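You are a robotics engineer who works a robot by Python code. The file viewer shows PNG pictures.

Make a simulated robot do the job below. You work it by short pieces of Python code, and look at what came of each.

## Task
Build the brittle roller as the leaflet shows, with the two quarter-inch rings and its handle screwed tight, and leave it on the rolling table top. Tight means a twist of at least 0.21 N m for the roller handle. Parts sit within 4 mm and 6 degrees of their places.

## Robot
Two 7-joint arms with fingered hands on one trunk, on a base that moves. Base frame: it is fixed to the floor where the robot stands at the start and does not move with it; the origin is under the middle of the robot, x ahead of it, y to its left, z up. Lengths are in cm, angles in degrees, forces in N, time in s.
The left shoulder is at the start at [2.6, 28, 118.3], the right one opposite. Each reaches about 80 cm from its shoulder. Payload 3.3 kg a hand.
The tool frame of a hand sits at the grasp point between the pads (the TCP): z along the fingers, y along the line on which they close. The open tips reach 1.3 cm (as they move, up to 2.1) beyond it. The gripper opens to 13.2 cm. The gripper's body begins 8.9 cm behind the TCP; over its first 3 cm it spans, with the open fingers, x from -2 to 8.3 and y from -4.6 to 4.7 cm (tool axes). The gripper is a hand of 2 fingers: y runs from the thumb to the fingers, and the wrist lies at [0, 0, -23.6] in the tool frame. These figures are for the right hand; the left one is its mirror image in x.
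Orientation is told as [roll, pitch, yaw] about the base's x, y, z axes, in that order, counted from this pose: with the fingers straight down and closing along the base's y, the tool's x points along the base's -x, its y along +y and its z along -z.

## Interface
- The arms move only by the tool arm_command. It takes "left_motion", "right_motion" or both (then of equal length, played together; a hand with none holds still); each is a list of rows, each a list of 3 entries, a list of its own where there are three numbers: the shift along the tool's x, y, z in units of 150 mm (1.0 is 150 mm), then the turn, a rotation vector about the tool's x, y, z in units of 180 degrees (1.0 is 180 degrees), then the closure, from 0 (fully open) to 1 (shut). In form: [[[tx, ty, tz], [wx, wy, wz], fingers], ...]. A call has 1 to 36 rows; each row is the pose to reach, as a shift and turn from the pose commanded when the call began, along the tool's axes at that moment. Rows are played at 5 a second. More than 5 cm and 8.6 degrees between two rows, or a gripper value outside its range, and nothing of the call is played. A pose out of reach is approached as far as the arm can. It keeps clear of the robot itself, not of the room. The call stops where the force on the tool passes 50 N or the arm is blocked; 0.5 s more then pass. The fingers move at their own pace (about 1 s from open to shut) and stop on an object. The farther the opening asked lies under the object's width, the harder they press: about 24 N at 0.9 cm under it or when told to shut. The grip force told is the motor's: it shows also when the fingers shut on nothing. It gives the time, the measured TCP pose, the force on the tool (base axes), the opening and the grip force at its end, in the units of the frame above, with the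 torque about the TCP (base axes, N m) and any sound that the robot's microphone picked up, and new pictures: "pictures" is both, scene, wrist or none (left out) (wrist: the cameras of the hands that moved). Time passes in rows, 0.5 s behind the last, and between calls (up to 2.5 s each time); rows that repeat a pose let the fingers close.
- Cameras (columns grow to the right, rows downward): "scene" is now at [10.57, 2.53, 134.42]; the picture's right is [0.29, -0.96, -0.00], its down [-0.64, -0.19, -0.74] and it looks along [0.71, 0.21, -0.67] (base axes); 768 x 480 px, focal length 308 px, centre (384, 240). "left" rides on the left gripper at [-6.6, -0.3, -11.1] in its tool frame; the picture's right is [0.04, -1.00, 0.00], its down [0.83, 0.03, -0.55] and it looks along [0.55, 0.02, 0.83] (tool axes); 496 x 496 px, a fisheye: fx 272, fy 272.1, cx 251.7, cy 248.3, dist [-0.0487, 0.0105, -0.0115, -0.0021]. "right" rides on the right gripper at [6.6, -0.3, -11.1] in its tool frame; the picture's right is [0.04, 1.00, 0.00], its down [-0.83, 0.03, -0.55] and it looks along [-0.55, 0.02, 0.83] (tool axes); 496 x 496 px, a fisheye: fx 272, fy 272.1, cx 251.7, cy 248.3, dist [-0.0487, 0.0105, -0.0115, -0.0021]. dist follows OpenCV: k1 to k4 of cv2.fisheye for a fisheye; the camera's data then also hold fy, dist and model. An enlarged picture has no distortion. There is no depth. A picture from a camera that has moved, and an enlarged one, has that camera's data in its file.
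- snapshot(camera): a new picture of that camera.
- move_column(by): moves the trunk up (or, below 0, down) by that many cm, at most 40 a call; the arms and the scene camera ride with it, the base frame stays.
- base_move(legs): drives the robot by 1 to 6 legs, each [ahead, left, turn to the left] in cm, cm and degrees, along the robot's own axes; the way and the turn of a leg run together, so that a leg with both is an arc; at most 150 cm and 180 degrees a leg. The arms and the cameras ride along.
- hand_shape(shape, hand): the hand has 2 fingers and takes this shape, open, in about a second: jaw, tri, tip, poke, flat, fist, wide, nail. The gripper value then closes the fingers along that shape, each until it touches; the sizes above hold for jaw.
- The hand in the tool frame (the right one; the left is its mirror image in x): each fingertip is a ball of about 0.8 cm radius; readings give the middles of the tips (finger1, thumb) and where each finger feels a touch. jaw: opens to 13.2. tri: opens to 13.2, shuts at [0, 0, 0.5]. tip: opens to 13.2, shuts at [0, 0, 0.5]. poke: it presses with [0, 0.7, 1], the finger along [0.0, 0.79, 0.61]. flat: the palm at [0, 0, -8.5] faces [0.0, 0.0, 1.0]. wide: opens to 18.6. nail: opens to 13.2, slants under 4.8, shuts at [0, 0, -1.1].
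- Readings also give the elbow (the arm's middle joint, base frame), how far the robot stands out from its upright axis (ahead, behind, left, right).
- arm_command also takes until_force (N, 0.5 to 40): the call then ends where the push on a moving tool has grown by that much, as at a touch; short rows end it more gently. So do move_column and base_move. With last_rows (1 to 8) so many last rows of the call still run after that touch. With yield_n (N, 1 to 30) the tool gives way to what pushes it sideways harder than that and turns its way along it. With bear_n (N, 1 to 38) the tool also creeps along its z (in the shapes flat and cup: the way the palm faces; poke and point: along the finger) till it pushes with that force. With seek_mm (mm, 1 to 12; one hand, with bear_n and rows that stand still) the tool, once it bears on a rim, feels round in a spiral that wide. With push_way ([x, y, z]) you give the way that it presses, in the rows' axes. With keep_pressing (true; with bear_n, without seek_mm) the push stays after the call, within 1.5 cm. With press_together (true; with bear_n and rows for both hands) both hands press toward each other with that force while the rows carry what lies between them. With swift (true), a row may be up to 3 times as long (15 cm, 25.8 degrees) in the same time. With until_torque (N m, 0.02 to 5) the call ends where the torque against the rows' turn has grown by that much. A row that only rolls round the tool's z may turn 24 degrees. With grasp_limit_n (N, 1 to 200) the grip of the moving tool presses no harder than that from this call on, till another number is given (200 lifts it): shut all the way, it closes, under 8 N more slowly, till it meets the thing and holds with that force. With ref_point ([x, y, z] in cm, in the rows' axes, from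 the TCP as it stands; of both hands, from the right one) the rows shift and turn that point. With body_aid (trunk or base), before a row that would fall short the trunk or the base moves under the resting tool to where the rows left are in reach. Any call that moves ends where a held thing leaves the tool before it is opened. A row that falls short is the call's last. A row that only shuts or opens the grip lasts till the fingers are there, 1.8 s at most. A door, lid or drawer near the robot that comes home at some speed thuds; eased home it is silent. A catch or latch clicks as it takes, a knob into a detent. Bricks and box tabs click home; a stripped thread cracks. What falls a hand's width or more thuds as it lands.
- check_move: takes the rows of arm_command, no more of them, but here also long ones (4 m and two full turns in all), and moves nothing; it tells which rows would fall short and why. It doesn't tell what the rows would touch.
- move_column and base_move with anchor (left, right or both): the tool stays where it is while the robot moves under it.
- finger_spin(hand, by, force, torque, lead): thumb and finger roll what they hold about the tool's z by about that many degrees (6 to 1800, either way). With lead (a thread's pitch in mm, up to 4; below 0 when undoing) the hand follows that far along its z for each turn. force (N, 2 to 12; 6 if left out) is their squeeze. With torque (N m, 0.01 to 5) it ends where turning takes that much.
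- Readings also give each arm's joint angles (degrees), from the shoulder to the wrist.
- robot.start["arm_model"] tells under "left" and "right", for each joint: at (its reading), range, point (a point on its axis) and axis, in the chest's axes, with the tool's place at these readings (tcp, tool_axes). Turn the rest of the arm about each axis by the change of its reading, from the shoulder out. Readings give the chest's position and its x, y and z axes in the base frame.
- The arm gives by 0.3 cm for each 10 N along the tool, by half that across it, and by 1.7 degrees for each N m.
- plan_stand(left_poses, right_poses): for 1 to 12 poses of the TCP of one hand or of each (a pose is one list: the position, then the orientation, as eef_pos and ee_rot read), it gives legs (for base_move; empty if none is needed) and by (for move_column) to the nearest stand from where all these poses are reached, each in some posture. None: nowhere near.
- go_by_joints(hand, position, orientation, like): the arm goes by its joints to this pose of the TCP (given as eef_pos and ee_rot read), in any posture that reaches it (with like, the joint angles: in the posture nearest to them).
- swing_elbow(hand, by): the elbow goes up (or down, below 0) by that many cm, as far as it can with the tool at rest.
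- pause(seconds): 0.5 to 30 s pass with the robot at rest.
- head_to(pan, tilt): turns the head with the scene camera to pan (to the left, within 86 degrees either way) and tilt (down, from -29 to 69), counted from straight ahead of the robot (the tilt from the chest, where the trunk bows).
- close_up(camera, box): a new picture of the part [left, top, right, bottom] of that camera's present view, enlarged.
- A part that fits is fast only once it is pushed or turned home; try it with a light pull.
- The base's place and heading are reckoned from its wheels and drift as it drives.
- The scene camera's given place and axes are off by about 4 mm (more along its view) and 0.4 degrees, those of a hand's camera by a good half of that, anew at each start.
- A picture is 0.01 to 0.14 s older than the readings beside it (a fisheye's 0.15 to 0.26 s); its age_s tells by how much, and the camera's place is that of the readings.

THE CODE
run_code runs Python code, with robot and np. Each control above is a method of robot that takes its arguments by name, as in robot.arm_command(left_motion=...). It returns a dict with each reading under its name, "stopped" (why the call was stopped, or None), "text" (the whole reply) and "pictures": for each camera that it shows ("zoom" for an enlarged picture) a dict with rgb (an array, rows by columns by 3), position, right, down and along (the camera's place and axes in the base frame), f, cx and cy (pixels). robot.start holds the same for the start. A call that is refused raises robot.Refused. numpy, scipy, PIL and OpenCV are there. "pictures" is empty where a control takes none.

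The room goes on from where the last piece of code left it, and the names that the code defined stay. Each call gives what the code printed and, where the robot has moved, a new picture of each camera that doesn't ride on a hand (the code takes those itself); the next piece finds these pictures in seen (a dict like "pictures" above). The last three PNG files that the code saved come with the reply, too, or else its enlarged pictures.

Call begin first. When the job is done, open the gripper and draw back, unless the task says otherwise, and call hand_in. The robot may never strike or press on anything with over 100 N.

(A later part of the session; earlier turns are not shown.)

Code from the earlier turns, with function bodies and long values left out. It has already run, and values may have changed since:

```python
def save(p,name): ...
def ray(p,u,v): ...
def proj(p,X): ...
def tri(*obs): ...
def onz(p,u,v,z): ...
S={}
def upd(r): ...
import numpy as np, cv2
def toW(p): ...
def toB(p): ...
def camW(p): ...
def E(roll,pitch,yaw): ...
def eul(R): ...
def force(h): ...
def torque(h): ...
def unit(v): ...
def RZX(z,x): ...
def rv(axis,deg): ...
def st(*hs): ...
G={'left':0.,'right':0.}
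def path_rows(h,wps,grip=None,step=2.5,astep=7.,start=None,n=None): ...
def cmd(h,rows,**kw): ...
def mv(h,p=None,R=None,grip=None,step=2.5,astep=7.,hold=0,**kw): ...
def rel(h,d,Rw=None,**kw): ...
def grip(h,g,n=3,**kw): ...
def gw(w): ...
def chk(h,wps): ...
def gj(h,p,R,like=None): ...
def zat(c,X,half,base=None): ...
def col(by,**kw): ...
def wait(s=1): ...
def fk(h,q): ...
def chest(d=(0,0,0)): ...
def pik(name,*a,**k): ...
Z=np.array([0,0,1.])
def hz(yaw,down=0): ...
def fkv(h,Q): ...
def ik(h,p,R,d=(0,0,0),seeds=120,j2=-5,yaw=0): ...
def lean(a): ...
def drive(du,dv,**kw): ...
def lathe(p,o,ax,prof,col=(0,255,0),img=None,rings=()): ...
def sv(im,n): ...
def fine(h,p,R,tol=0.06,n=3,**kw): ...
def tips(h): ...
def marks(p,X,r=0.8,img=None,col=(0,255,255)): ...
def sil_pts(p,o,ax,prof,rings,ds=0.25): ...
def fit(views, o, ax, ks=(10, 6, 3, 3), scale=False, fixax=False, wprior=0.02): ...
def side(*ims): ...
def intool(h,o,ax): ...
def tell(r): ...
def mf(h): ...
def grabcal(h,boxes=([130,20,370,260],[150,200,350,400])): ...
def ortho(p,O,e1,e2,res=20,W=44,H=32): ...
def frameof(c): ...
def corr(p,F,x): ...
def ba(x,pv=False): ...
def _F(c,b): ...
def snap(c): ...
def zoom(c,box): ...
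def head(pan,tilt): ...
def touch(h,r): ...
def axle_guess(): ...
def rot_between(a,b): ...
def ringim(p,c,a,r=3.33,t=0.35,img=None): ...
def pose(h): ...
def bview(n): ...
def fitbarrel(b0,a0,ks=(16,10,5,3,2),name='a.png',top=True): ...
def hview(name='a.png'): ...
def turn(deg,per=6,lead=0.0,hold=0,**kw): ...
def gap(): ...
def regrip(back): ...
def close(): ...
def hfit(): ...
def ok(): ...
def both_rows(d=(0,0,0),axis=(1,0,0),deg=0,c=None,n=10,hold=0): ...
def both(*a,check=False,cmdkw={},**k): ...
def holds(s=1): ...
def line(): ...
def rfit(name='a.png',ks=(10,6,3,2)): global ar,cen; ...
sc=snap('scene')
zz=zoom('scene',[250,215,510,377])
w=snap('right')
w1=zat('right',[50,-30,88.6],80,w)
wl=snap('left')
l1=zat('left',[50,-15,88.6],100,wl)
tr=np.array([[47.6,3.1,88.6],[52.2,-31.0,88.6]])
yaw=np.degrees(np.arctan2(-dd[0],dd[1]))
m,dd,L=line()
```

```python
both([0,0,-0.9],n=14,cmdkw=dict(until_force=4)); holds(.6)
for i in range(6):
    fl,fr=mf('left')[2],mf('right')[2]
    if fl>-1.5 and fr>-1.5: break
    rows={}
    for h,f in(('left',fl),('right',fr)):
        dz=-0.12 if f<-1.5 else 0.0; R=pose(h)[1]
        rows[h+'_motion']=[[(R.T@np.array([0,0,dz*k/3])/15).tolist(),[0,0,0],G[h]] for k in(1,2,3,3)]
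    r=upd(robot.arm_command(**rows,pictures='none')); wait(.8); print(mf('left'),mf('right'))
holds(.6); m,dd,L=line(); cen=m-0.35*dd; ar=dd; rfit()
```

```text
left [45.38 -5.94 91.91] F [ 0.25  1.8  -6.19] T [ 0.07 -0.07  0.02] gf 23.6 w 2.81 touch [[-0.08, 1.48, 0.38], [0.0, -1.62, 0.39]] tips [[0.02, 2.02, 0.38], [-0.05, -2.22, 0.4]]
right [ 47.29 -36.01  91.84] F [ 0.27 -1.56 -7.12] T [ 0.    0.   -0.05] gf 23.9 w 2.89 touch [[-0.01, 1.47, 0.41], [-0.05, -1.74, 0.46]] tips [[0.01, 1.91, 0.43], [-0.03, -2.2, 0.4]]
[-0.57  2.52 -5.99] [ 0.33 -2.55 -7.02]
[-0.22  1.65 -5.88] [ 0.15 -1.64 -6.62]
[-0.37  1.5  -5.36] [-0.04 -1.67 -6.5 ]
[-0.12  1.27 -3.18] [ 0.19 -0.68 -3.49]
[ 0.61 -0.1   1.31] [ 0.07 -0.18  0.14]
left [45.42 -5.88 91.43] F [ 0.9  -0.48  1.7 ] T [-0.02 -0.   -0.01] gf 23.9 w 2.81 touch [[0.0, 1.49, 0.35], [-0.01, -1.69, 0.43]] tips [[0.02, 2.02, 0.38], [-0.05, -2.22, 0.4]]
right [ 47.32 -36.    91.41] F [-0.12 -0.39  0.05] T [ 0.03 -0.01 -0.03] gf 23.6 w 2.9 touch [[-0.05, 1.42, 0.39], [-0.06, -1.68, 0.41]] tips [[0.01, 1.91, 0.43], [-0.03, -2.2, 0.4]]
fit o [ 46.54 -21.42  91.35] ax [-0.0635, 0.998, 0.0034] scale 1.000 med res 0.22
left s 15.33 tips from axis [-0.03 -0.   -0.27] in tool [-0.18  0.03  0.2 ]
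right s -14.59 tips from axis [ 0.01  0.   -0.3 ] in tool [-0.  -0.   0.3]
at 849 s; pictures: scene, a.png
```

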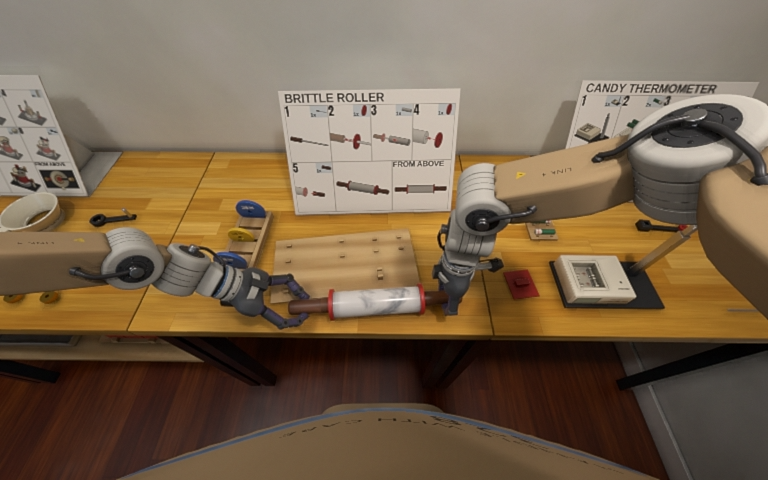

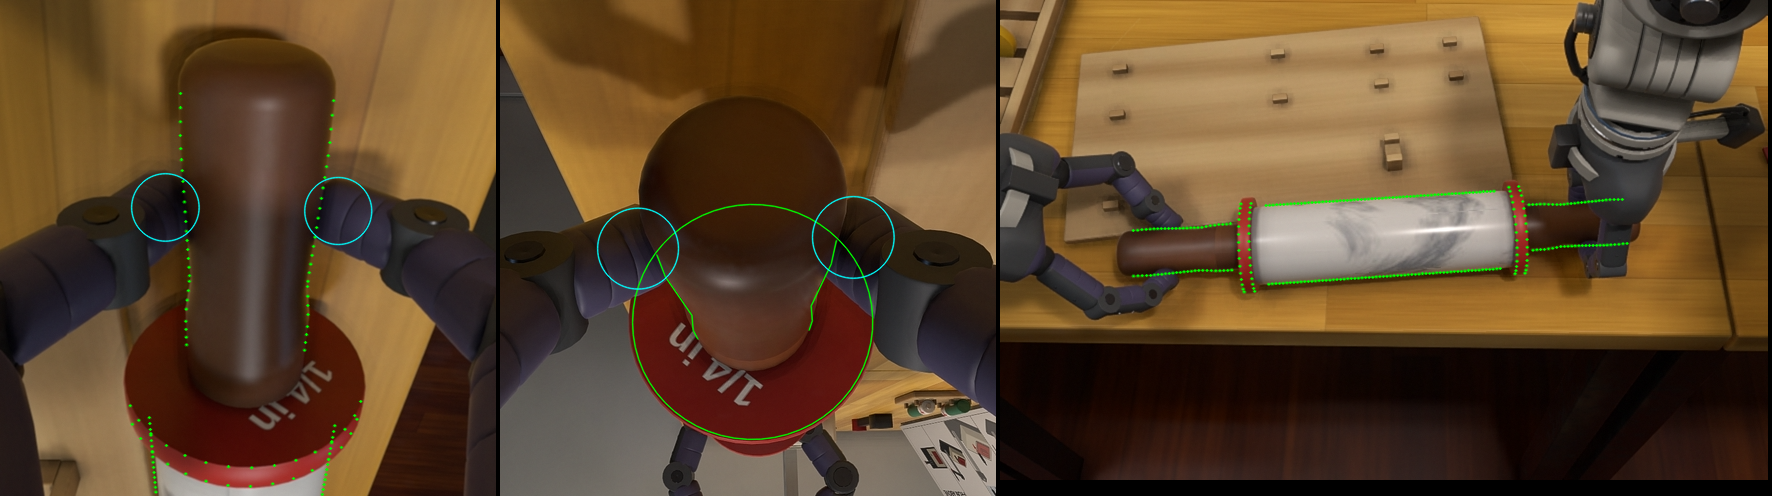

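```python
ar=unit([ar[0],ar[1],0]); cen[2]=91.22; nf=np.cross(ar,Z)  # nf: horizontal, away from the robot
print(nf)
def Rgrip(h,phi,tau):
    out=ar if h=='left' else -ar
    rad=Z*np.cos(np.radians(phi))-nf*np.sin(np.radians(phi))
    z=-(rad*np.cos(np.radians(tau))+out*np.sin(np.radians(tau)))
    return RZX(z,-ar)
def Pgrip(h,R,s=15.3,deep=0.05):
    ax_=cen+(s if h=='left' else -s)*ar
    rad=-R[:,2]; rad=unit(rad-ar*(rad@ar))
    return ax_-deep*rad-0.4*R[:,2]
for h in('left','right'):
    for tau in(15,35):
        for phi in(-25,-10,45):
            R=Rgrip(h,phi,tau); pik('%s tau %d phi %d'%(h,tau,phi),h,Pgrip(h,R),R)
st()
```

```text
[ 1.    0.06 -0.  ]
left tau 15 phi -25 
    m 18 [  75.   13. -117.   54.  -62.   34.  -38.] elbow [ 41.   9. 130.]
left tau 15 phi -10 
    m 26 [  73.   27. -105.   82.  -58.    4.  -31.] elbow [ 39.  16. 129.]
    m 0 [  17.   -5.  -15.   85.   47. -114.  156.] elbow [ 24.   2. 111.]
left tau 15 phi 45 
    m 31 [  31.   40. -105.  113.   48.  -53. -122.] elbow [ 25.  22. 117.]
    m 9 [ -21.   14.  -27.  114.   11.  -43. -163.] elbow [  5.  11. 111.]
left tau 35 phi -25 
    m 32 [  69.   27. -111.   60.  -48.   40.  -40.] elbow [ 38.  16. 128.]
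left tau 35 phi -10 
    m 42 [  67.   40. -105.   83.  -39.   17.  -40.] elbow [ 35.  22. 128.]
left tau 35 phi 45 
    m 37 [  31.   52.  -99.  107.   24.  -20. -103.] elbow [ 23.  27. 121.]
    m 36 [  -3.   45.  -47.  108.   -3.  -18. -119.] elbow [ 14.  25. 116.]
right tau 15 phi -25 
    m 2 [  77.   -3. -139.   38.  -50.   55.  -36.] elbow [ 40. -47. 130.]
    m 1 [  54.   -4.   13.   11.  -64.  -90. -119.] elbow [ 38. -49. 123.]
right tau 15 phi -10 
    m 22 [  74.   17. -106.   69.  -60.   10.  -40.] elbow [ 40. -57. 130.]
right tau 15 phi 45 
    m 35 [  43.   39. -111.  109.   31.  -51. -106.] elbow [ 28. -67. 120.]
    m 34 [   9.   37.  -66.  110.   17.  -46. -130.] elbow [ 18. -66. 114.]
right tau 35 phi -25 
    m 16 [  72.   11. -125.   41.  -43.   56.  -42.] elbow [ 40. -54. 127.]
    m 7 [  49.    2.   34.   10.  -62.  -90. -131.] elbow [ 36. -53. 121.]
right tau 35 phi -10 
    m 33 [  67.   28. -101.   68.  -49.   23.  -51.] elbow [ 37. -62. 127.]
right tau 35 phi 45 
    m 43 [   3.   40.  -43.  101.  -17.  -15. -120.] elbow [ 16. -68. 115.]
    m 42 [  39.   49. -100.  102.   14.  -15.  -99.] elbow [ 25. -71. 121.]
left p [45.42 -5.88 91.43] x [0.047, -0.745, 0.665] z [0.039, -0.664, -0.747] F [0.52 0.43 2.4 ] T [-0.02 -0.   -0.01] w 2.81 gf 23.9 q [68.5, 45.9, -117.1, 92.5, -17.2, 12.4, -43.5]
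right p [ 47.32 -36.    91.41] x [0.068, -0.998, 0.001] z [0.009, -0.0, -1.0] F [-0.26 -0.1   0.9 ] T [ 0.03 -0.01 -0.03] w 2.9 gf 23.6 q [83.7, 6.4, -122.5, 83.9, -56.1, -3.6, -15.8]
at 849 s; pictures: none, as the robot has not moved
```

```python
def phi_of(h):
    rad=-pose(h)[1][:,2]; return np.degrees(np.arctan2(-rad@nf,rad@Z))
def swing(h,deg,per=3,hold=0,g=None,**kw):
    # positive: hand swings toward the robot (turn about -ar)
    p,R=pose(h); n=int(np.ceil(abs(deg)/per)); assert n+hold<=36; rows=[]
    for i in range(1,n+1):
        a=deg*i/n; pi=cen+rv(-ar,a)@(p-cen)
        rows.append([(R.T@(pi-p)/15).tolist(),(R.T@(-ar)*a/180).tolist(),G[h] if g is None else g])
    return cmd(h,rows+[rows[-1]]*hold,**kw)
def tq(n=4):
    L=[];Rr_=[]
    for i in range(n):
        r=wait(.5)
        for h,A_ in(('left',L),('right',Rr_)):
            p=pose(h)[0]; c=cen+ar*((p-cen)@ar); A_.append((torque(h)+np.cross((p-c)/100,force(h)))@ar)
    print('phi %.1f'%phi_of('left'),'twist L %.3f R %.3f'%(np.mean(L),np.mean(Rr_)),'FL',mf('left'),'FR',mf('right'),'gf',S['left_grasp_force'],S['right_grasp_force'],'touch',touch('left',r),touch('right',r))
    return np.mean(L),np.mean(Rr_)
def gapview(name='a.png'):
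    sc=snap('scene'); s1=zat('scene',cen+10.5*ar,20,sc); save(s1,name); return s1
tq(); g0=gapview('a.png')
swing('left',40-phi_of('left'),per=2,until_torque=0.12); tq(); g1=gapview('b.png')
```

```text
phi -0.2 twist L -0.019 R 0.024 FL [ 0.64 -0.37  2.1 ] FR [-0.73 -0.24 -0.22] gf 24.2 23.7 touch [[-0.04, 1.5, 0.38], [-0.05, -1.62, 0.36]] [[0.02, 1.56, 0.45], [0.02, -1.61, 0.37]]
phi 39.9 twist L 0.000 R -0.044 FL [0.14 0.87 3.6 ] FR [-0.21 -0.65  0.29] gf 24.1 23.5 touch [[0.01, 1.4, 0.42], [-0.06, -1.69, 0.42]] [[0.03, 1.48, 0.46], [-0.01, -1.58, 0.37]]
at 859 s; pictures: scene, a.png, b.png
```

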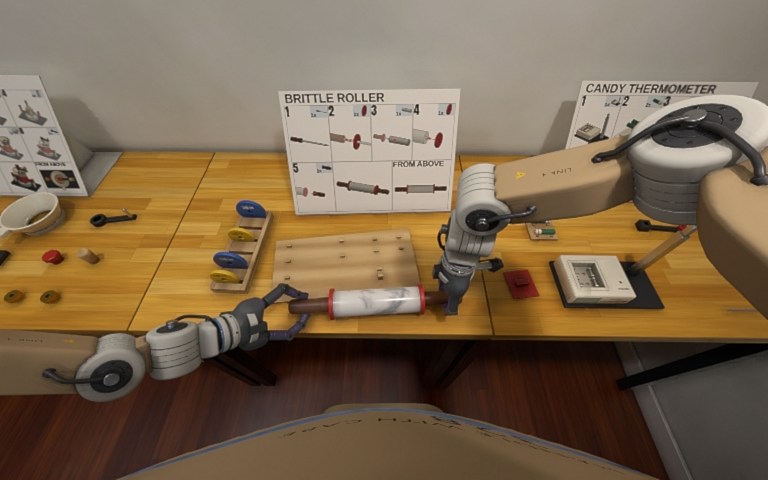

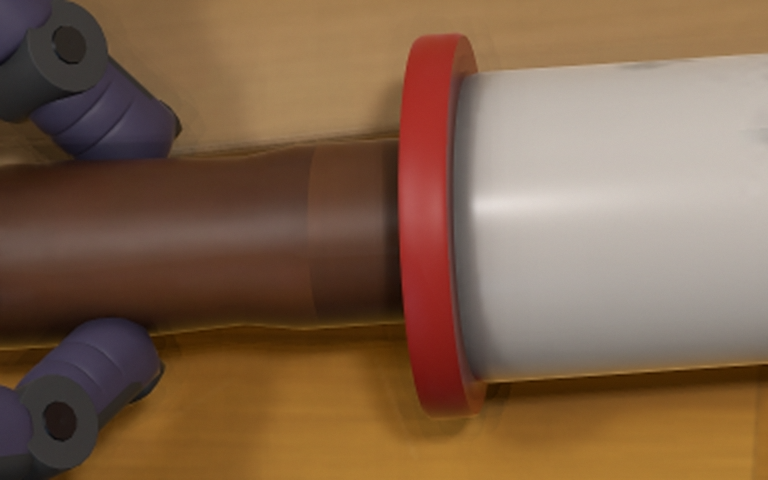

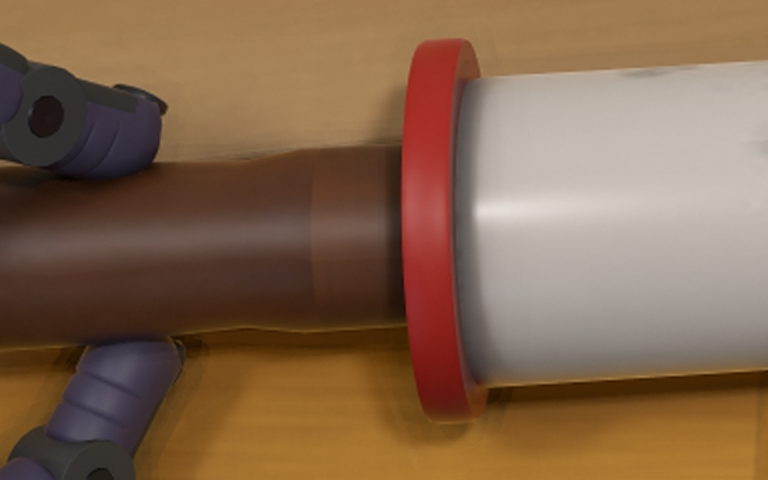

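```python
import inspect
st('left','right')
print(phi_of('left'))
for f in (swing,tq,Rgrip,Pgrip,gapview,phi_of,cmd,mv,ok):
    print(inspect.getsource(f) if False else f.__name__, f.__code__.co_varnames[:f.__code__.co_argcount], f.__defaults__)
print(tq())
gapview('g0')
```

```text
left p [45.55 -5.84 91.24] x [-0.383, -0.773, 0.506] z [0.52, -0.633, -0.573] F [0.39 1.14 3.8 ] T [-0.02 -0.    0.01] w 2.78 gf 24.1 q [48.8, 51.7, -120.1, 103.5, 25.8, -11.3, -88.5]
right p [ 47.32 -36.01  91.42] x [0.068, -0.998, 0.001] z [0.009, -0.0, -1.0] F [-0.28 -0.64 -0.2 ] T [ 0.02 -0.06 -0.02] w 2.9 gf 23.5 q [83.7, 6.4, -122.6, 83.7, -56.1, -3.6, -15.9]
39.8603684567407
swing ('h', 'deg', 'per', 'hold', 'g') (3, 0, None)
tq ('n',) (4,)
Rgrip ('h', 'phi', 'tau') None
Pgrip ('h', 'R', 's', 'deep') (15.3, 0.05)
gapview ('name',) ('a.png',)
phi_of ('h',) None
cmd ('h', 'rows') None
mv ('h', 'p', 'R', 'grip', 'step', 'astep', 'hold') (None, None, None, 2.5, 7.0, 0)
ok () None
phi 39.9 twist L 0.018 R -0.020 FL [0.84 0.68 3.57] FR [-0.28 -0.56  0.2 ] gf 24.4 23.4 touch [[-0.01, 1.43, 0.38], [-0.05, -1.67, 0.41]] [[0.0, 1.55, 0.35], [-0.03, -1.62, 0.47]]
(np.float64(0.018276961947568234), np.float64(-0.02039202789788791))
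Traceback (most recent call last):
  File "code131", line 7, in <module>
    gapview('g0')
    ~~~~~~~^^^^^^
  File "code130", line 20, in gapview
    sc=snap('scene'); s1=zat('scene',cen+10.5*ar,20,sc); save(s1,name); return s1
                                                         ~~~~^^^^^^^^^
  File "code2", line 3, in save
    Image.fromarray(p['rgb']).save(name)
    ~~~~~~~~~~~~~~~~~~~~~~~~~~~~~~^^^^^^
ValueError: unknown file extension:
at 861 s; pictures: scene, 1296_zoom.png
```

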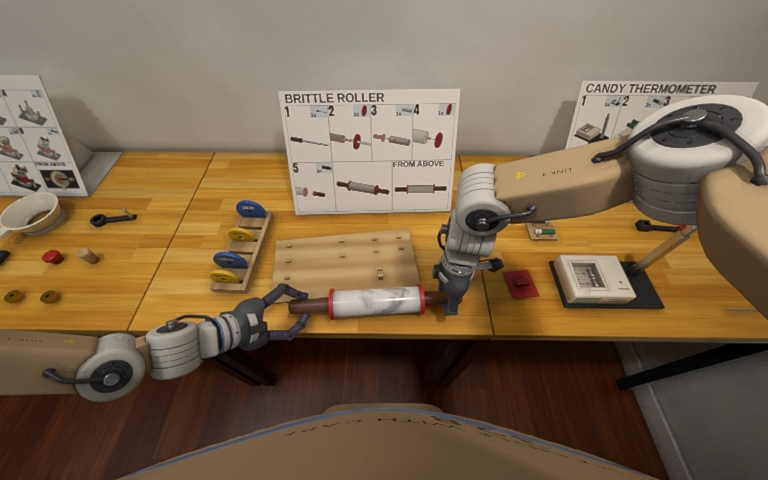

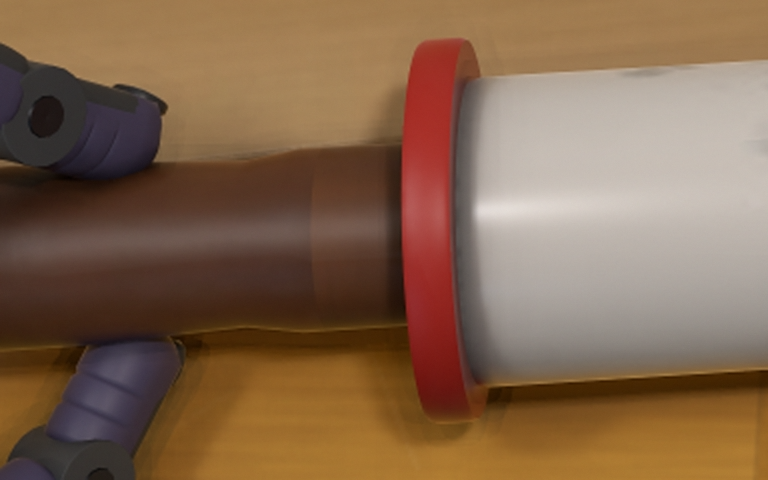

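```python
r=cmd('left',[[[0,0,0],[0,0,0],gw(w)] for w in (2.4,2.9,3.4,4.0,4.4)])
st('left','right')
if ok():
    R=Rgrip('left',-20,41)
    r=swing('left',-60)
    st('left','right'); print(phi_of('left'), Pgrip('left',R), S['stopped'])
    p=snap('left'); save(p,'l.png')
```

```text
left p [45.5  -5.84 91.25] x [-0.383, -0.773, 0.506] z [0.519, -0.633, -0.575] F [-0.9   0.94  0.1 ] T [-0.02 -0.   -0.01] w 4.42 gf 0.0 q [48.9, 51.8, -120.1, 103.7, 25.7, -11.4, -88.5]
right p [ 47.32 -36.    91.42] x [0.067, -0.998, 0.001] z [0.009, -0.0, -1.0] F [-0.76  0.01 -0.7 ] T [ 0.04 -0.02 -0.02] w 2.89 gf 23.6 q [83.7, 6.4, -122.6, 83.6, -56.1, -3.5, -15.9]
at 863 s; pictures: scene
```

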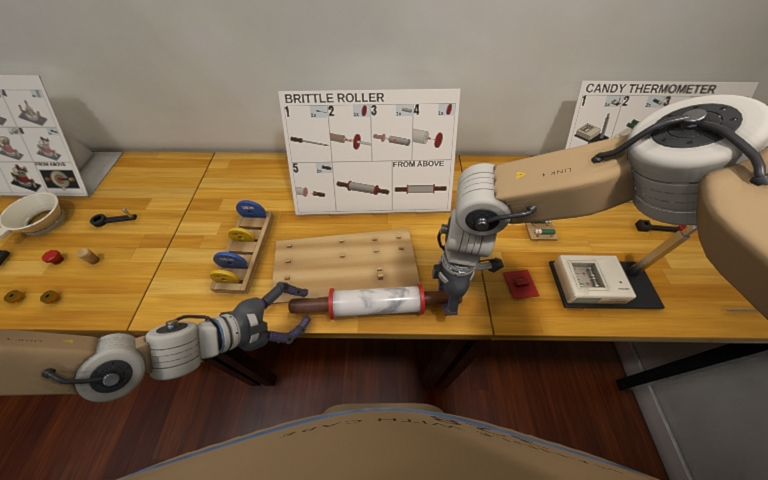

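```python
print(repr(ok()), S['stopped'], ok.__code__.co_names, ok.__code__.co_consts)
assert not S['stopped']
r=swing('left',-60)
st('left','right'); print(phi_of('left'), Pgrip('left',pose('left')[1]), S['stopped'])
p=snap('left'); save(p,'l.png')
```

```text
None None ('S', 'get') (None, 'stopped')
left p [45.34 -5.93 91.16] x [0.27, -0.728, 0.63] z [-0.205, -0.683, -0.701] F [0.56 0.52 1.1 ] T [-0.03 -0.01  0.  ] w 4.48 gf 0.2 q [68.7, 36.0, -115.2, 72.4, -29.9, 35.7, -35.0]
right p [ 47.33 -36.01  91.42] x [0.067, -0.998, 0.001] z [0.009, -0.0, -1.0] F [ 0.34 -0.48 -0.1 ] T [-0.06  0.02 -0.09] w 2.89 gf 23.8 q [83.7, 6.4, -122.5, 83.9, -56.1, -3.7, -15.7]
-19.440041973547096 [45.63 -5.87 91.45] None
at 867 s; pictures: scene, l.png
```

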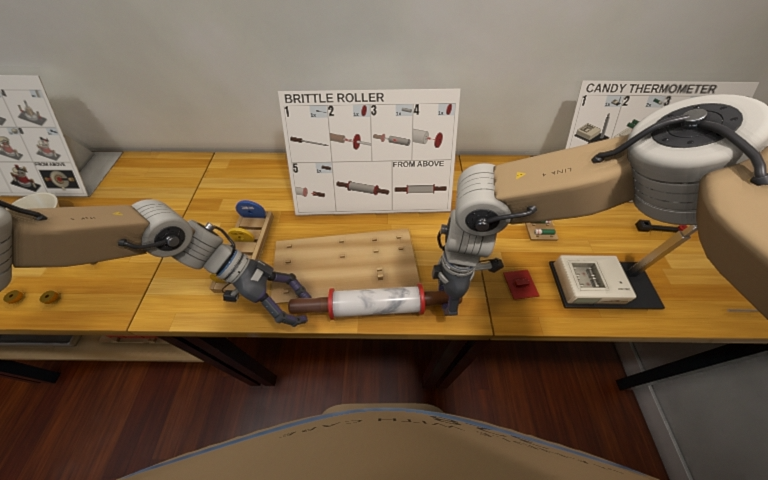

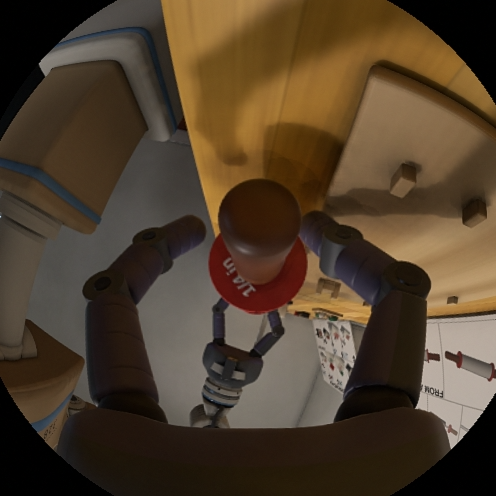

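```python
def lclose():
    r=cmd('left',[[[0,0,0],[0,0,0],gw(w)] for w in (3.9,3.5,3.1,2.6,2.0,1.6,1.6)]); ok(); return r
def lopen():
    r=cmd('left',[[[0,0,0],[0,0,0],gw(w)] for w in (2.4,2.9,3.4,4.0,4.4)]); ok(); return r
R=Rgrip('left',-20,41)
mv('left',Pgrip('left',R),R); ok()
st('left')
lclose()
st('left','right')
tq()
```

```text
left p [45.67 -5.83 91.54] x [0.27, -0.74, 0.616] z [-0.22, -0.67, -0.709] F [-0.29 -0.42  0.2 ] T [ 0.02  0.02 -0.01] w 4.48 gf 0.0 q [69.7, 34.9, -115.7, 71.4, -31.2, 36.6, -34.8]
left p [45.69 -5.83 91.51] x [0.27, -0.741, 0.616] z [-0.219, -0.67, -0.71] F [ 0.43 -0.52  0.5 ] T [-0.01 -0.01 -0.01] w 3.08 gf 24.5 q [69.7, 34.9, -115.7, 71.4, -31.2, 36.5, -34.8]
right p [ 47.33 -36.    91.4 ] x [0.068, -0.998, 0.001] z [0.009, -0.0, -1.0] F [ 0.36  0.82 -0.4 ] T [-0.01  0.   -0.03] w 2.94 gf 23.5 q [83.7, 6.4, -122.6, 83.9, -56.1, -3.8, -15.7]
phi -20.2 twist L -0.017 R -0.013 FL [ 0.91 -0.57 -0.24] FR [-0.06  0.08 -0.41] gf 24.1 23.7 touch [[0.05, 1.45, 0.29], [-0.02, -1.71, 0.38]] [[0.06, 1.37, 0.21], [0.06, -1.75, 0.34]]
at 872 s; pictures: scene
```

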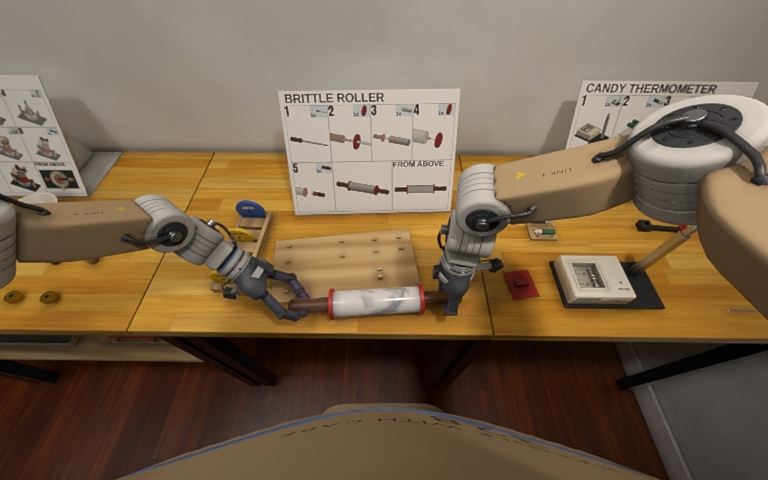

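```python
r=swing('left',60,per=2,until_torque=0.12)
print(S['stopped'])
st('left','right')
tq()
p=snap('left'); save(p,'l.png')
```

```text
None
left p [45.38 -5.82 91.38] x [-0.374, -0.779, 0.503] z [0.517, -0.626, -0.584] F [-0.84 -0.17  0.3 ] T [-0.    0.02  0.  ] w 3.05 gf 24.1 q [48.8, 52.2, -118.9, 104.9, 24.3, -12.8, -88.5]
right p [ 47.31 -36.    91.4 ] x [0.069, -0.998, 0.001] z [0.01, -0.0, -1.0] F [-0.99 -0.76 -0.5 ] T [-0.04 -0.01 -0.05] w 2.94 gf 24.0 q [83.9, 6.5, -122.5, 84.1, -56.2, -3.6, -15.7]
phi 39.2 twist L 0.051 R -0.028 FL [-0.04  0.27  0.49] FR [-0.35 -0.1  -0.35] gf 24.3 23.6 touch [[-0.02, 1.5, 0.25], [-0.01, -1.58, 0.44]] [[-0.03, 1.46, 0.3], [0.06, -1.7, 0.37]]
at 882 s; pictures: scene, l.png
```

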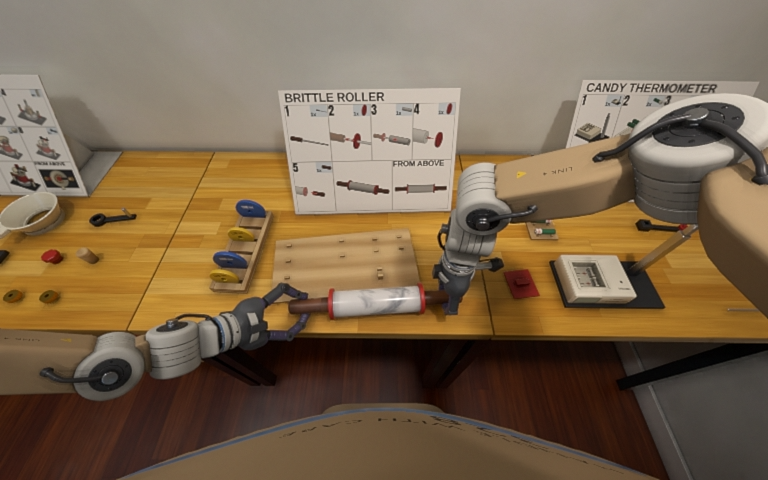

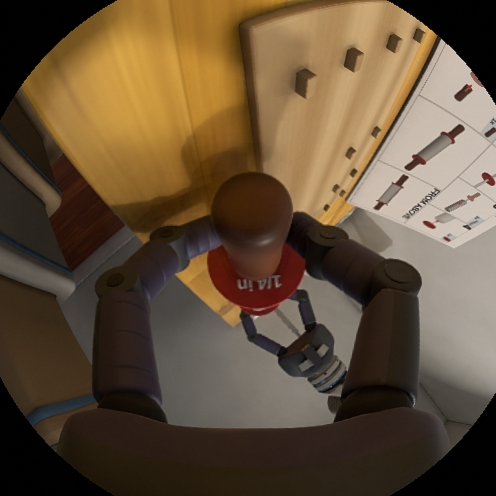

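```python
def stroke(lim=0.12):
    lopen()
    ph=phi_of('left')
    swing('left',-20-ph); ok()
    R=Rgrip('left',-20,41)
    mv('left',Pgrip('left',R),R); ok()
    lclose()
    a=tq(3)
    assert S['left_grip_force']>20 if 'left_grip_force' in S else True
    r=swing('left',60,per=2,until_torque=lim)
    s=S['stopped']; print('stopped:',s)
    b=tq(4)
    return s,b
print([k for k in S.keys()])
s,b=stroke()
st('left','right')
```

```text
['stopped', 'time_s', 'left_eef_pos', 'left_ee_rot', 'left_contact_force', 'left_ft_torque', 'left_grip_width', 'left_grasp_force', 'left_shape', 'left_fingertips', 'left_joint angles', 'left_elbow', 'right_eef_pos', 'right_ee_rot', 'right_contact_force', 'right_ft_torque', 'right_grip_width', 'right_grasp_force', 'right_shape', 'right_fingertips', 'right_joint angles', 'right_elbow', 'trunk travel left (down, up)', 'robot x, y, heading', 'stands out', 'chest position', 'chest axes', 'head pan, tilt', 'left_mean force', 'right_mean force', "right joints allow a turn about the tool's z of", 'right hand out of reach, approached as far as the arm can', 'right_touch', 'stopped in row 4 (right hand)', 'stopped in row 10 (right hand)', 'stopped in row 3 (right hand)', "left joints allow a turn about the tool's z of", 'left_touch', 'stopped in row 15 (left hand)', 'stopped in row 15 (right hand)', 'stopped in row 21 (right hand)', 'stopped in row 14 (right hand)', 'stopped in row 27 (right hand)', 'stopped in row 7 (right hand)']
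phi -20.0 twist L 0.010 R 0.003 FL [-0.2  -0.61  0.21] FR [-1.    0.54 -0.88] gf 24.2 24.3 touch [[-0.01, 1.51, 0.5], [-0.12, -1.61, 0.35]] [[0.02, 1.53, 0.42], [-0.04, -1.64, 0.37]]
stopped: None
phi 39.8 twist L 0.055 R -0.037 FL [ 0.07 -2.27  0.24] FR [-0.82  1.59 -0.4 ] gf 24.0 24.2 touch [[-0.06, 1.66, 0.55], [-0.08, -1.62, 0.39]] [[0.03, 1.45, 0.41], [-0.06, -1.56, 0.41]]
left p [45.33 -6.02 91.6 ] x [-0.374, -0.786, 0.493] z [0.527, -0.617, -0.585] F [-0.07 -3.14  0.1 ] T [ 0.02  0.08 -0.03] w 2.94 gf 24.0 q [49.4, 51.8, -120.3, 105.3, 25.7, -14.0, -89.0]
right p [ 47.31 -35.97  91.4 ] x [0.068, -0.998, 0.001] z [0.01, 0.0, -1.0] F [-0.54  1.   -1.2 ] T [ 0.04 -0.07 -0.01] w 2.9 gf 24.2 q [83.7, 6.4, -122.6, 83.8, -56.1, -3.7, -15.8]
at 903 s; pictures: scene
```

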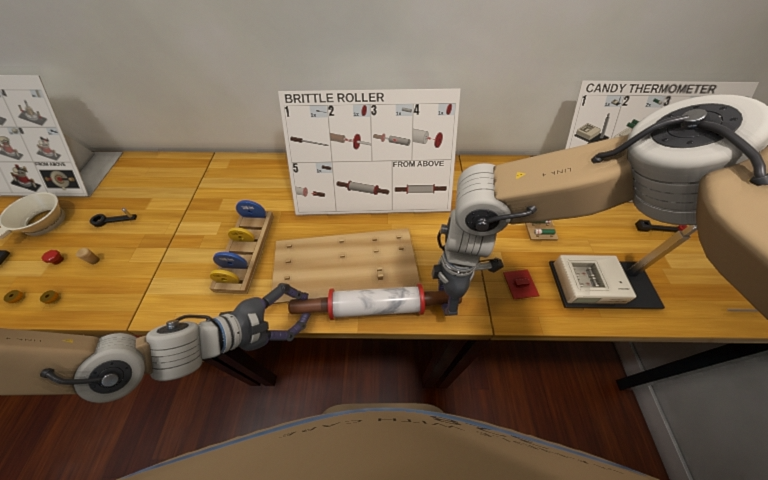

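```python
def stroke(lim=0.12):
    lopen()
    ph=phi_of('left')
    swing('left',-20-ph); ok()
    R=Rgrip('left',-20,41)
    mv('left',Pgrip('left',R),R); ok()
    lclose()
    a=tq(3)
    assert S['left_grasp_force']>20 and S['right_grasp_force']>20
    r=swing('left',60,per=2,until_torque=lim)
    s=S['stopped']; print('stopped:',s)
    b=tq(4)
    return s,b
for i in range(2):
    s,b=stroke()
    if s or b[0]>0.1 or b[1]<-0.1: break
st('left','right')
p=snap('left'); save(p,'l.png')
gapview('g.png')
```

```text
phi -20.5 twist L 0.014 R -0.012 FL [-0.02 -0.54 -0.23] FR [-0.62  0.61 -0.5 ] gf 24.6 23.7 touch [[0.0, 1.42, 0.38], [-0.02, -1.58, 0.27]] [[0.05, 1.48, 0.5], [-0.05, -1.61, 0.37]]
stopped: None
phi 39.4 twist L 0.042 R -0.038 FL [-0.85 -1.16  0.72] FR [-0.83  1.16 -1.05] gf 23.7 24.1 touch [[0.04, 1.44, 0.4], [0.0, -1.72, 0.33]] [[0.01, 1.36, 0.38], [0.03, -1.66, 0.34]]
phi -20.2 twist L -0.030 R 0.018 FL [-0.63 -0.43 -0.14] FR [-1.18  0.51 -0.51] gf 23.7 24.2 touch [[0.0, 1.51, 0.27], [0.0, -1.55, 0.3]] [[-0.02, 1.49, 0.35], [-0.08, -1.74, 0.42]]
stopped: None
phi 39.9 twist L 0.044 R -0.035 FL [0.28 0.87 0.34] FR [-0.18 -0.21 -0.45] gf 23.7 23.9 touch [[0.04, 1.55, 0.41], [-0.03, -1.57, 0.29]] [[0.05, 1.54, 0.4], [-0.01, -1.65, 0.4]]
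left p [45.44 -6.04 91.31] x [-0.37, -0.784, 0.498] z [0.527, -0.619, -0.583] F [ 0.01  0.76 -0.1 ] T [-0.02  0.03  0.  ] w 3.08 gf 23.7 q [48.4, 51.6, -119.3, 104.5, 25.4, -13.5, -88.8]
right p [ 47.33 -36.    91.39] x [0.069, -0.998, 0.001] z [0.009, -0.0, -1.0] F [ 0.24 -0.44 -1.6 ] T [ 0.01 -0.04  0.02] w 2.83 gf 23.9 q [83.6, 6.4, -122.6, 83.8, -56.0, -3.7, -15.9]
at 941 s; pictures: scene, l.png, g.png
```

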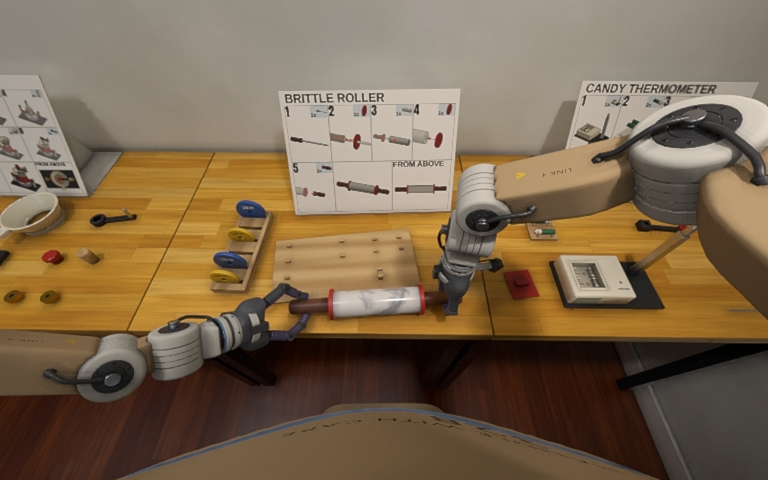

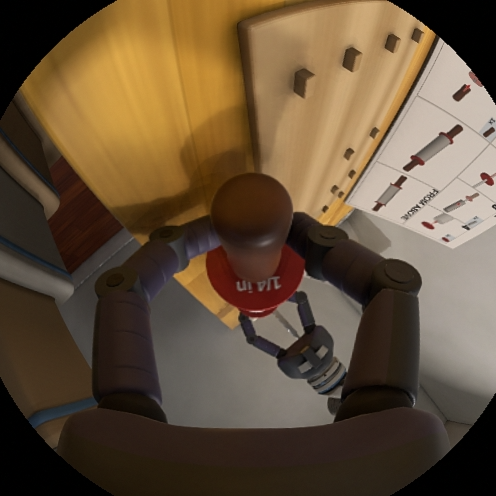

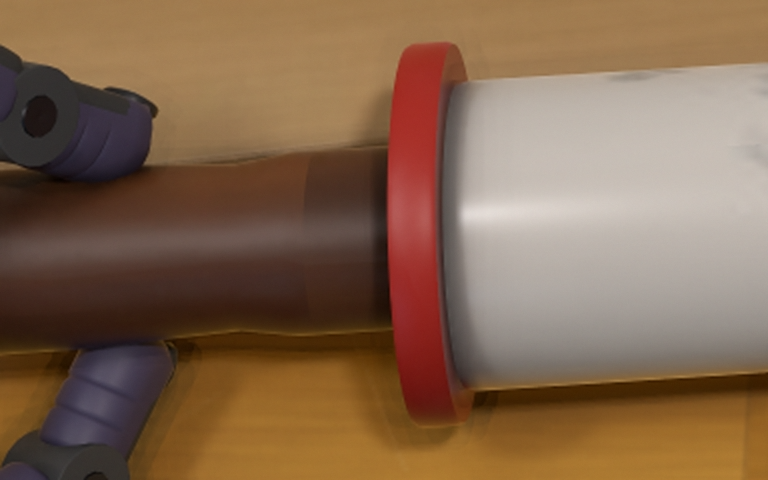

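```python
for i in range(2):
    s,b=stroke()
    if s or b[0]>0.1 or b[1]<-0.1: break
st('left','right')
gapview('g.png')
```

```text
phi -19.8 twist L -0.036 R 0.056 FL [-0.22 -0.7   0.26] FR [-0.73  0.17 -1.17] gf 23.4 24.1 touch [[0.03, 1.48, 0.25], [0.03, -1.66, 0.35]] [[-0.01, 1.5, 0.44], [0.03, -1.63, 0.44]]
stopped: None
phi 39.6 twist L 0.047 R -0.037 FL [ 0.18  0.39 -0.18] FR [ 0.03  0.07 -1.35] gf 23.8 24.1 touch [[0.05, 1.6, 0.38], [-0.02, -1.56, 0.34]] [[0.0, 1.42, 0.36], [0.04, -1.64, 0.33]]
phi -20.5 twist L -0.013 R 0.043 FL [-0.63 -0.88  0.55] FR [-0.07  0.52 -0.7 ] gf 24.2 23.9 touch [[-0.01, 1.63, 0.42], [-0.05, -1.54, 0.41]] [[0.0, 1.48, 0.46], [-0.05, -1.68, 0.4]]
stopped: None
phi 39.4 twist L 0.043 R -0.034 FL [ 0.95 -4.2  -0.3 ] FR [ 0.23  2.55 -0.97] gf 24.5 24.0 touch [[0.03, 1.46, 0.33], [-0.08, -1.55, 0.44]] [[0.02, 1.59, 0.41], [-0.02, -1.61, 0.38]]
left p [45.3  -5.82 91.65] x [-0.374, -0.779, 0.503] z [0.52, -0.625, -0.582] F [ 1.25 -4.6  -0.1 ] T [-0.02  0.04  0.02] w 3.08 gf 24.5 q [47.9, 52.6, -118.1, 105.0, 24.1, -12.6, -89.1]
right p [ 47.33 -35.95  91.4 ] x [0.069, -0.998, 0.0] z [0.01, 0.0, -1.0] F [ 0.16  3.1  -0.8 ] T [-0.01 -0.01 -0.02] w 2.87 gf 24.0 q [83.6, 6.3, -122.6, 83.6, -56.0, -3.7, -15.9]
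at 982 s; pictures: scene, g.png
```

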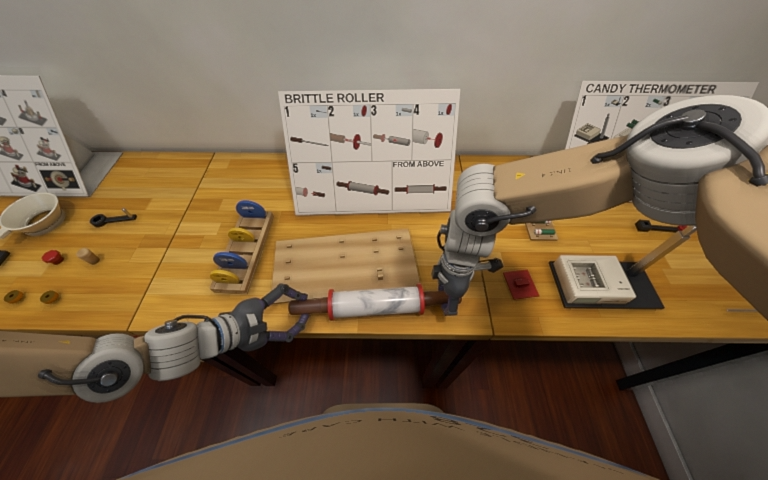

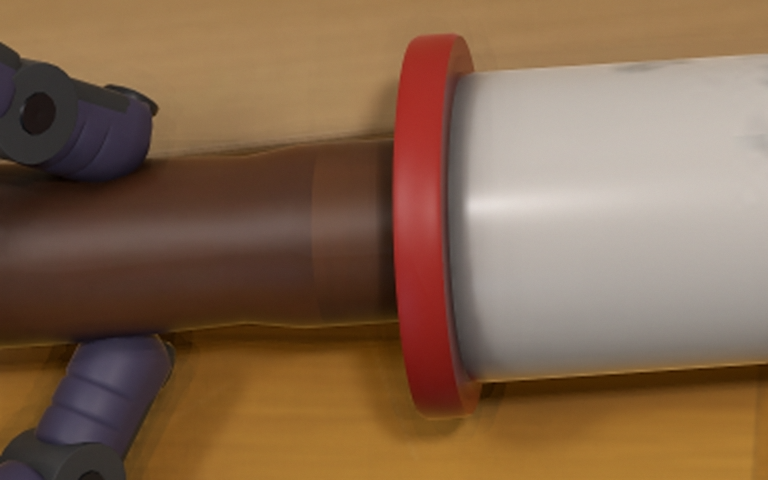

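```python
for i in range(2):
    s,b=stroke()
    if s or b[0]>0.1 or b[1]<-0.1: break
st('left','right')
gapview('g.png')
```

```text
phi -19.8 twist L 0.013 R -0.026 FL [-0.66 -0.73  0.17] FR [ 0.02  1.23 -0.9 ] gf 24.2 23.7 touch [[-0.03, 1.53, 0.38], [0.02, -1.56, 0.24]] [[-0.03, 1.55, 0.36], [0.0, -1.53, 0.31]]
stopped: None
phi 39.8 twist L 0.037 R -0.041 FL [ 0.93 -0.15  1.33] FR [ 0.07  0.66 -0.6 ] gf 23.9 23.7 touch [[-0.05, 1.44, 0.4], [-0.04, -1.61, 0.23]] [[0.0, 1.46, 0.37], [0.01, -1.56, 0.44]]
phi -20.3 twist L -0.012 R -0.010 FL [-0.54  0.05  0.17] FR [-0.4  -0.16 -0.89] gf 24.4 23.8 touch [[0.01, 1.63, 0.42], [0.04, -1.61, 0.42]] [[-0.03, 1.51, 0.42], [0.03, -1.6, 0.51]]
stopped: None
phi 39.6 twist L 0.045 R -0.048 FL [-0.19 -0.73  0.56] FR [-0.13  0.12 -0.62] gf 24.0 24.6 touch [[-0.08, 1.6, 0.36], [-0.04, -1.6, 0.35]] [[-0.01, 1.54, 0.35], [-0.07, -1.5, 0.49]]
left p [45.43 -5.71 91.55] x [-0.372, -0.782, 0.501] z [0.522, -0.622, -0.583] F [ 0.68 -1.18 -0.1 ] T [-0.01  0.04 -0.01] w 2.9 gf 24.0 q [46.9, 52.7, -116.5, 104.8, 23.5, -12.7, -89.6]
right p [ 47.34 -35.99  91.39] x [0.069, -0.998, 0.001] z [0.01, -0.0, -1.0] F [ 0.34  0.29 -1.3 ] T [ 0.01 -0.06 -0.01] w 2.85 gf 24.6 q [83.6, 6.4, -122.6, 83.7, -56.0, -3.7, -15.9]
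at 1023 s; pictures: scene, g.png
```

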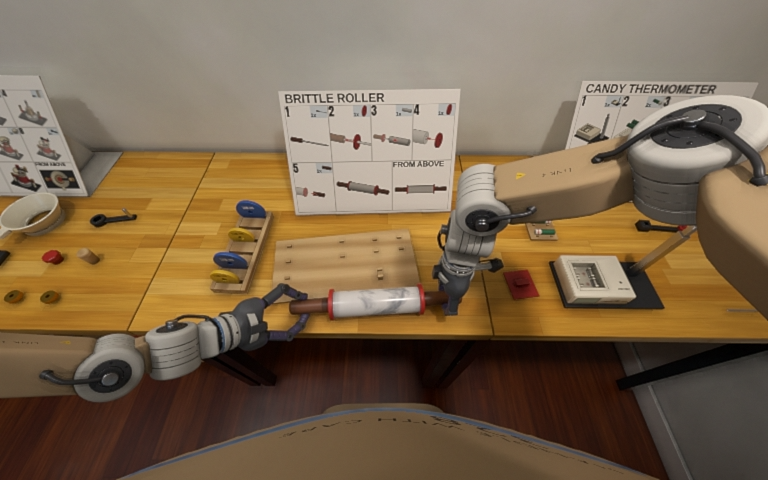

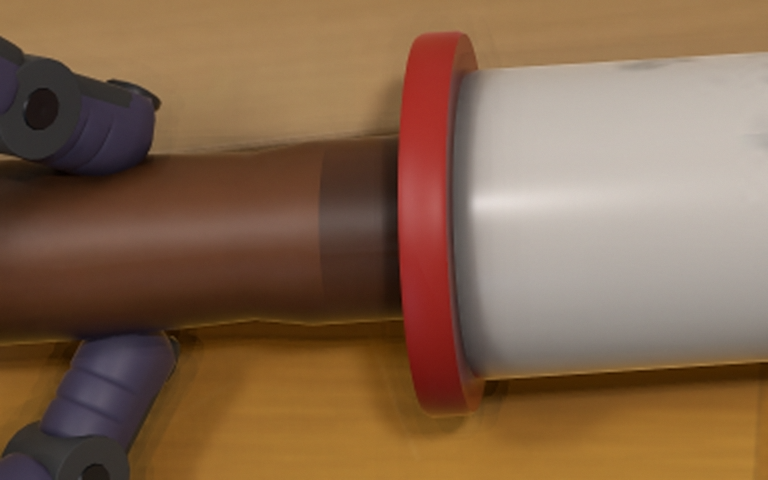

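```python
for i in range(2):
    s,b=stroke()
    if s or b[0]>0.1 or b[1]<-0.1: break
st('left','right')
gapview('g.png')
```

```text
phi -20.4 twist L -0.019 R 0.023 FL [-0.04 -0.74 -0.11] FR [ 0.49  0.61 -0.51] gf 24.0 24.0 touch [[0.01, 1.45, 0.47], [0.03, -1.7, 0.44]] [[0.03, 1.56, 0.4], [-0.05, -1.59, 0.43]]
stopped: None
phi 39.4 twist L 0.024 R -0.010 FL [-0.38 -2.13  0.17] FR [ 0.42  1.45 -0.5 ] gf 24.5 23.6 touch [[0.0, 1.55, 0.46], [-0.09, -1.6, 0.42]] [[0.06, 1.5, 0.43], [-0.08, -1.63, 0.32]]
phi -19.8 twist L 0.001 R -0.005 FL [-0.33 -1.09 -0.03] FR [-0.41  0.31 -0.81] gf 24.3 24.3 touch [[0.06, 1.46, 0.3], [-0.02, -1.59, 0.28]] [[-0.01, 1.46, 0.42], [0.07, -1.72, 0.34]]
stopped: None
phi 39.4 twist L 0.023 R -0.033 FL [ 0.01 -2.75 -0.31] FR [-0.48  2.33 -0.45] gf 24.0 24.3 touch [[0.16, 1.62, 0.44], [0.05, -1.56, 0.26]] [[0.02, 1.53, 0.4], [-0.05, -1.53, 0.43]]
left p [45.72 -5.91 91.2 ] x [-0.373, -0.779, 0.503] z [0.52, -0.625, -0.582] F [-0.01 -3.49 -0.1 ] T [-0.01 -0.01 -0.04] w 2.94 gf 24.0 q [46.2, 52.2, -115.2, 103.5, 22.6, -12.0, -89.2]
right p [ 47.32 -35.97  91.4 ] x [0.068, -0.998, 0.001] z [0.01, 0.0, -1.0] F [ 0.32  2.7  -0.7 ] T [ 0.02 -0.04 -0.03] w 2.85 gf 24.3 q [83.4, 6.3, -122.7, 83.4, -55.9, -3.7, -16.0]
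at 1064 s; pictures: scene, g.png
```

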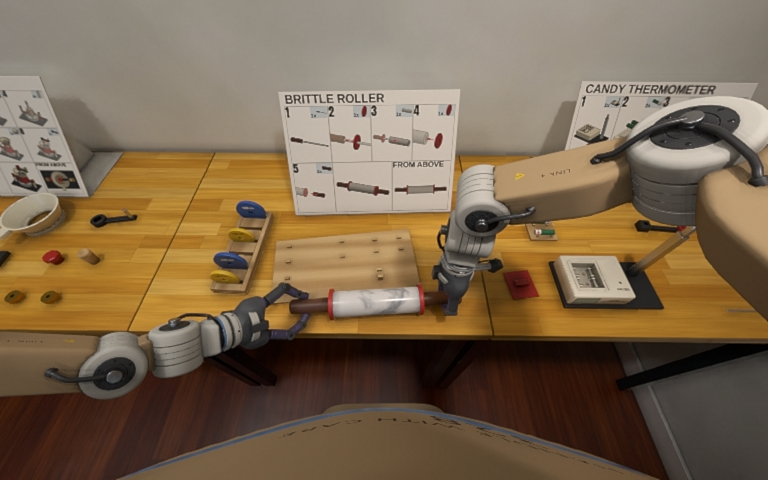

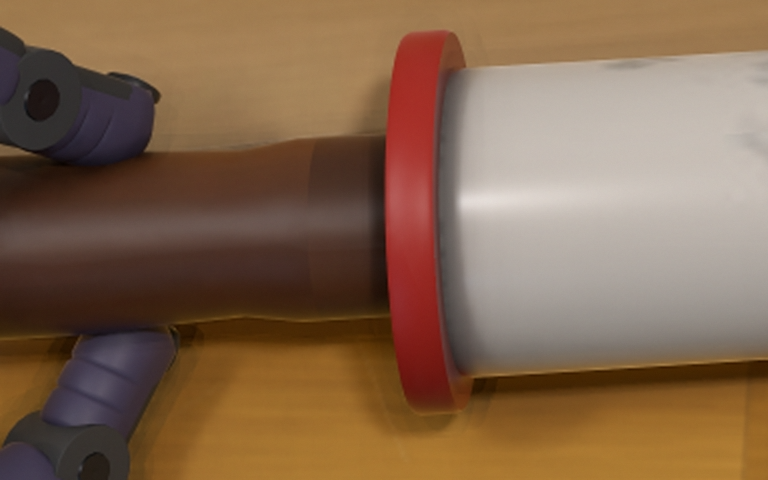

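```python
sc=snap('scene')
a=zat('scene',cen-10.0*ar,20,sc); save(a,'a.png')
rp=snap('right'); save(rp,'r.png')
b=zat('right',cen-9.8*ar+np.array([0,0,1.5]),60,rp); save(b,'b.png')
```

```text
at 1064 s; pictures: a.png, r.png, b.png
```

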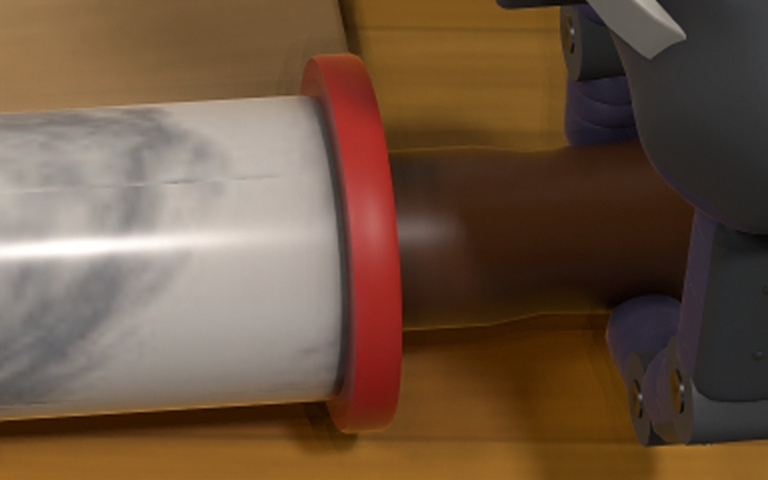

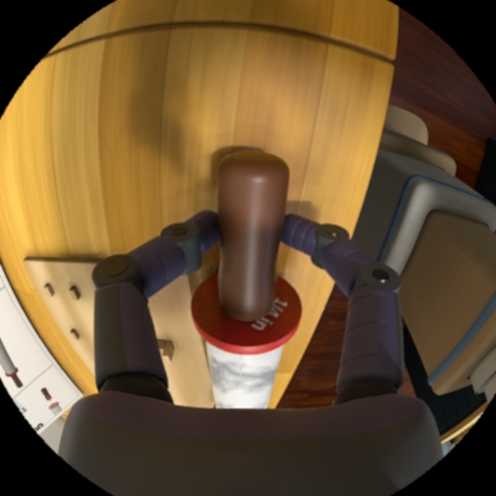

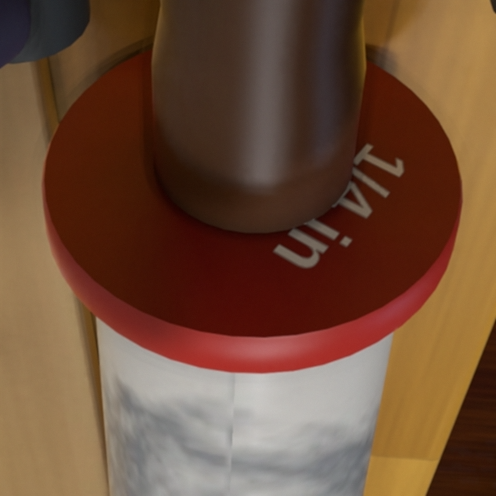

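```python
for i in range(3):
    s,b=stroke()
    if s or b[0]>0.1 or b[1]<-0.1: break
st('left','right')
gapview('g.png')
```

```text
phi -19.8 twist L 0.035 R -0.026 FL [0.35 0.02 0.05] FR [-0.02  1.26 -0.33] gf 24.0 24.3 touch [[0.06, 1.43, 0.46], [-0.02, -1.62, 0.45]] [[-0.06, 1.48, 0.46], [-0.01, -1.56, 0.39]]
stopped: None
phi 40.1 twist L 0.039 R -0.034 FL [ 0.05 -0.51 -0.32] FR [-0.24  0.97 -0.54] gf 24.3 24.4 touch [[0.01, 1.55, 0.45], [-0.01, -1.61, 0.38]] [[-0.03, 1.39, 0.39], [-0.01, -1.61, 0.4]]
phi -19.9 twist L 0.011 R 0.004 FL [-0.01 -0.95 -0.25] FR [ 0.26  1.09 -0.84] gf 24.3 23.8 touch [[0.06, 1.36, 0.42], [-0.05, -1.72, 0.45]] [[-0.01, 1.49, 0.39], [-0.03, -1.58, 0.43]]
STOPPED: stopped in row 27 (left hand): the torque grew by the amount asked; the commanded pose is now the measured one
stopped: stopped in row 27 (left hand): the torque grew by the amount asked; the commanded pose is now the measured one
phi 32.6 twist L 0.026 R -0.032 FL [-0.15 -0.22  0.01] FR [ 0.12  0.5  -6.78] gf 24.0 23.6 touch [[0.0, 1.33, 0.43], [0.06, -1.69, 0.38]] [[-0.02, 1.51, 0.38], [-0.02, -1.57, 0.42]]
left p [45.32 -5.99 91.3 ] x [-0.314, -0.771, 0.554] z [0.445, -0.635, -0.631] F [-1.01 -0.32  0.2 ] T [0.01 0.03 0.03] w 2.98 gf 24.0 q [50.7, 53.3, -115.1, 105.2, 13.8, -11.5, -80.8]
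right p [ 47.4  -36.03  91.56] x [0.07, -0.998, 0.001] z [0.01, -0.0, -1.0] F [-0.97  0.54 -6.6 ] T [ 0.   -0.02 -0.01] w 2.87 gf 23.6 q [83.7, 6.4, -122.5, 83.9, -56.2, -3.7, -15.8]
at 1103 s; pictures: scene, g.png
```

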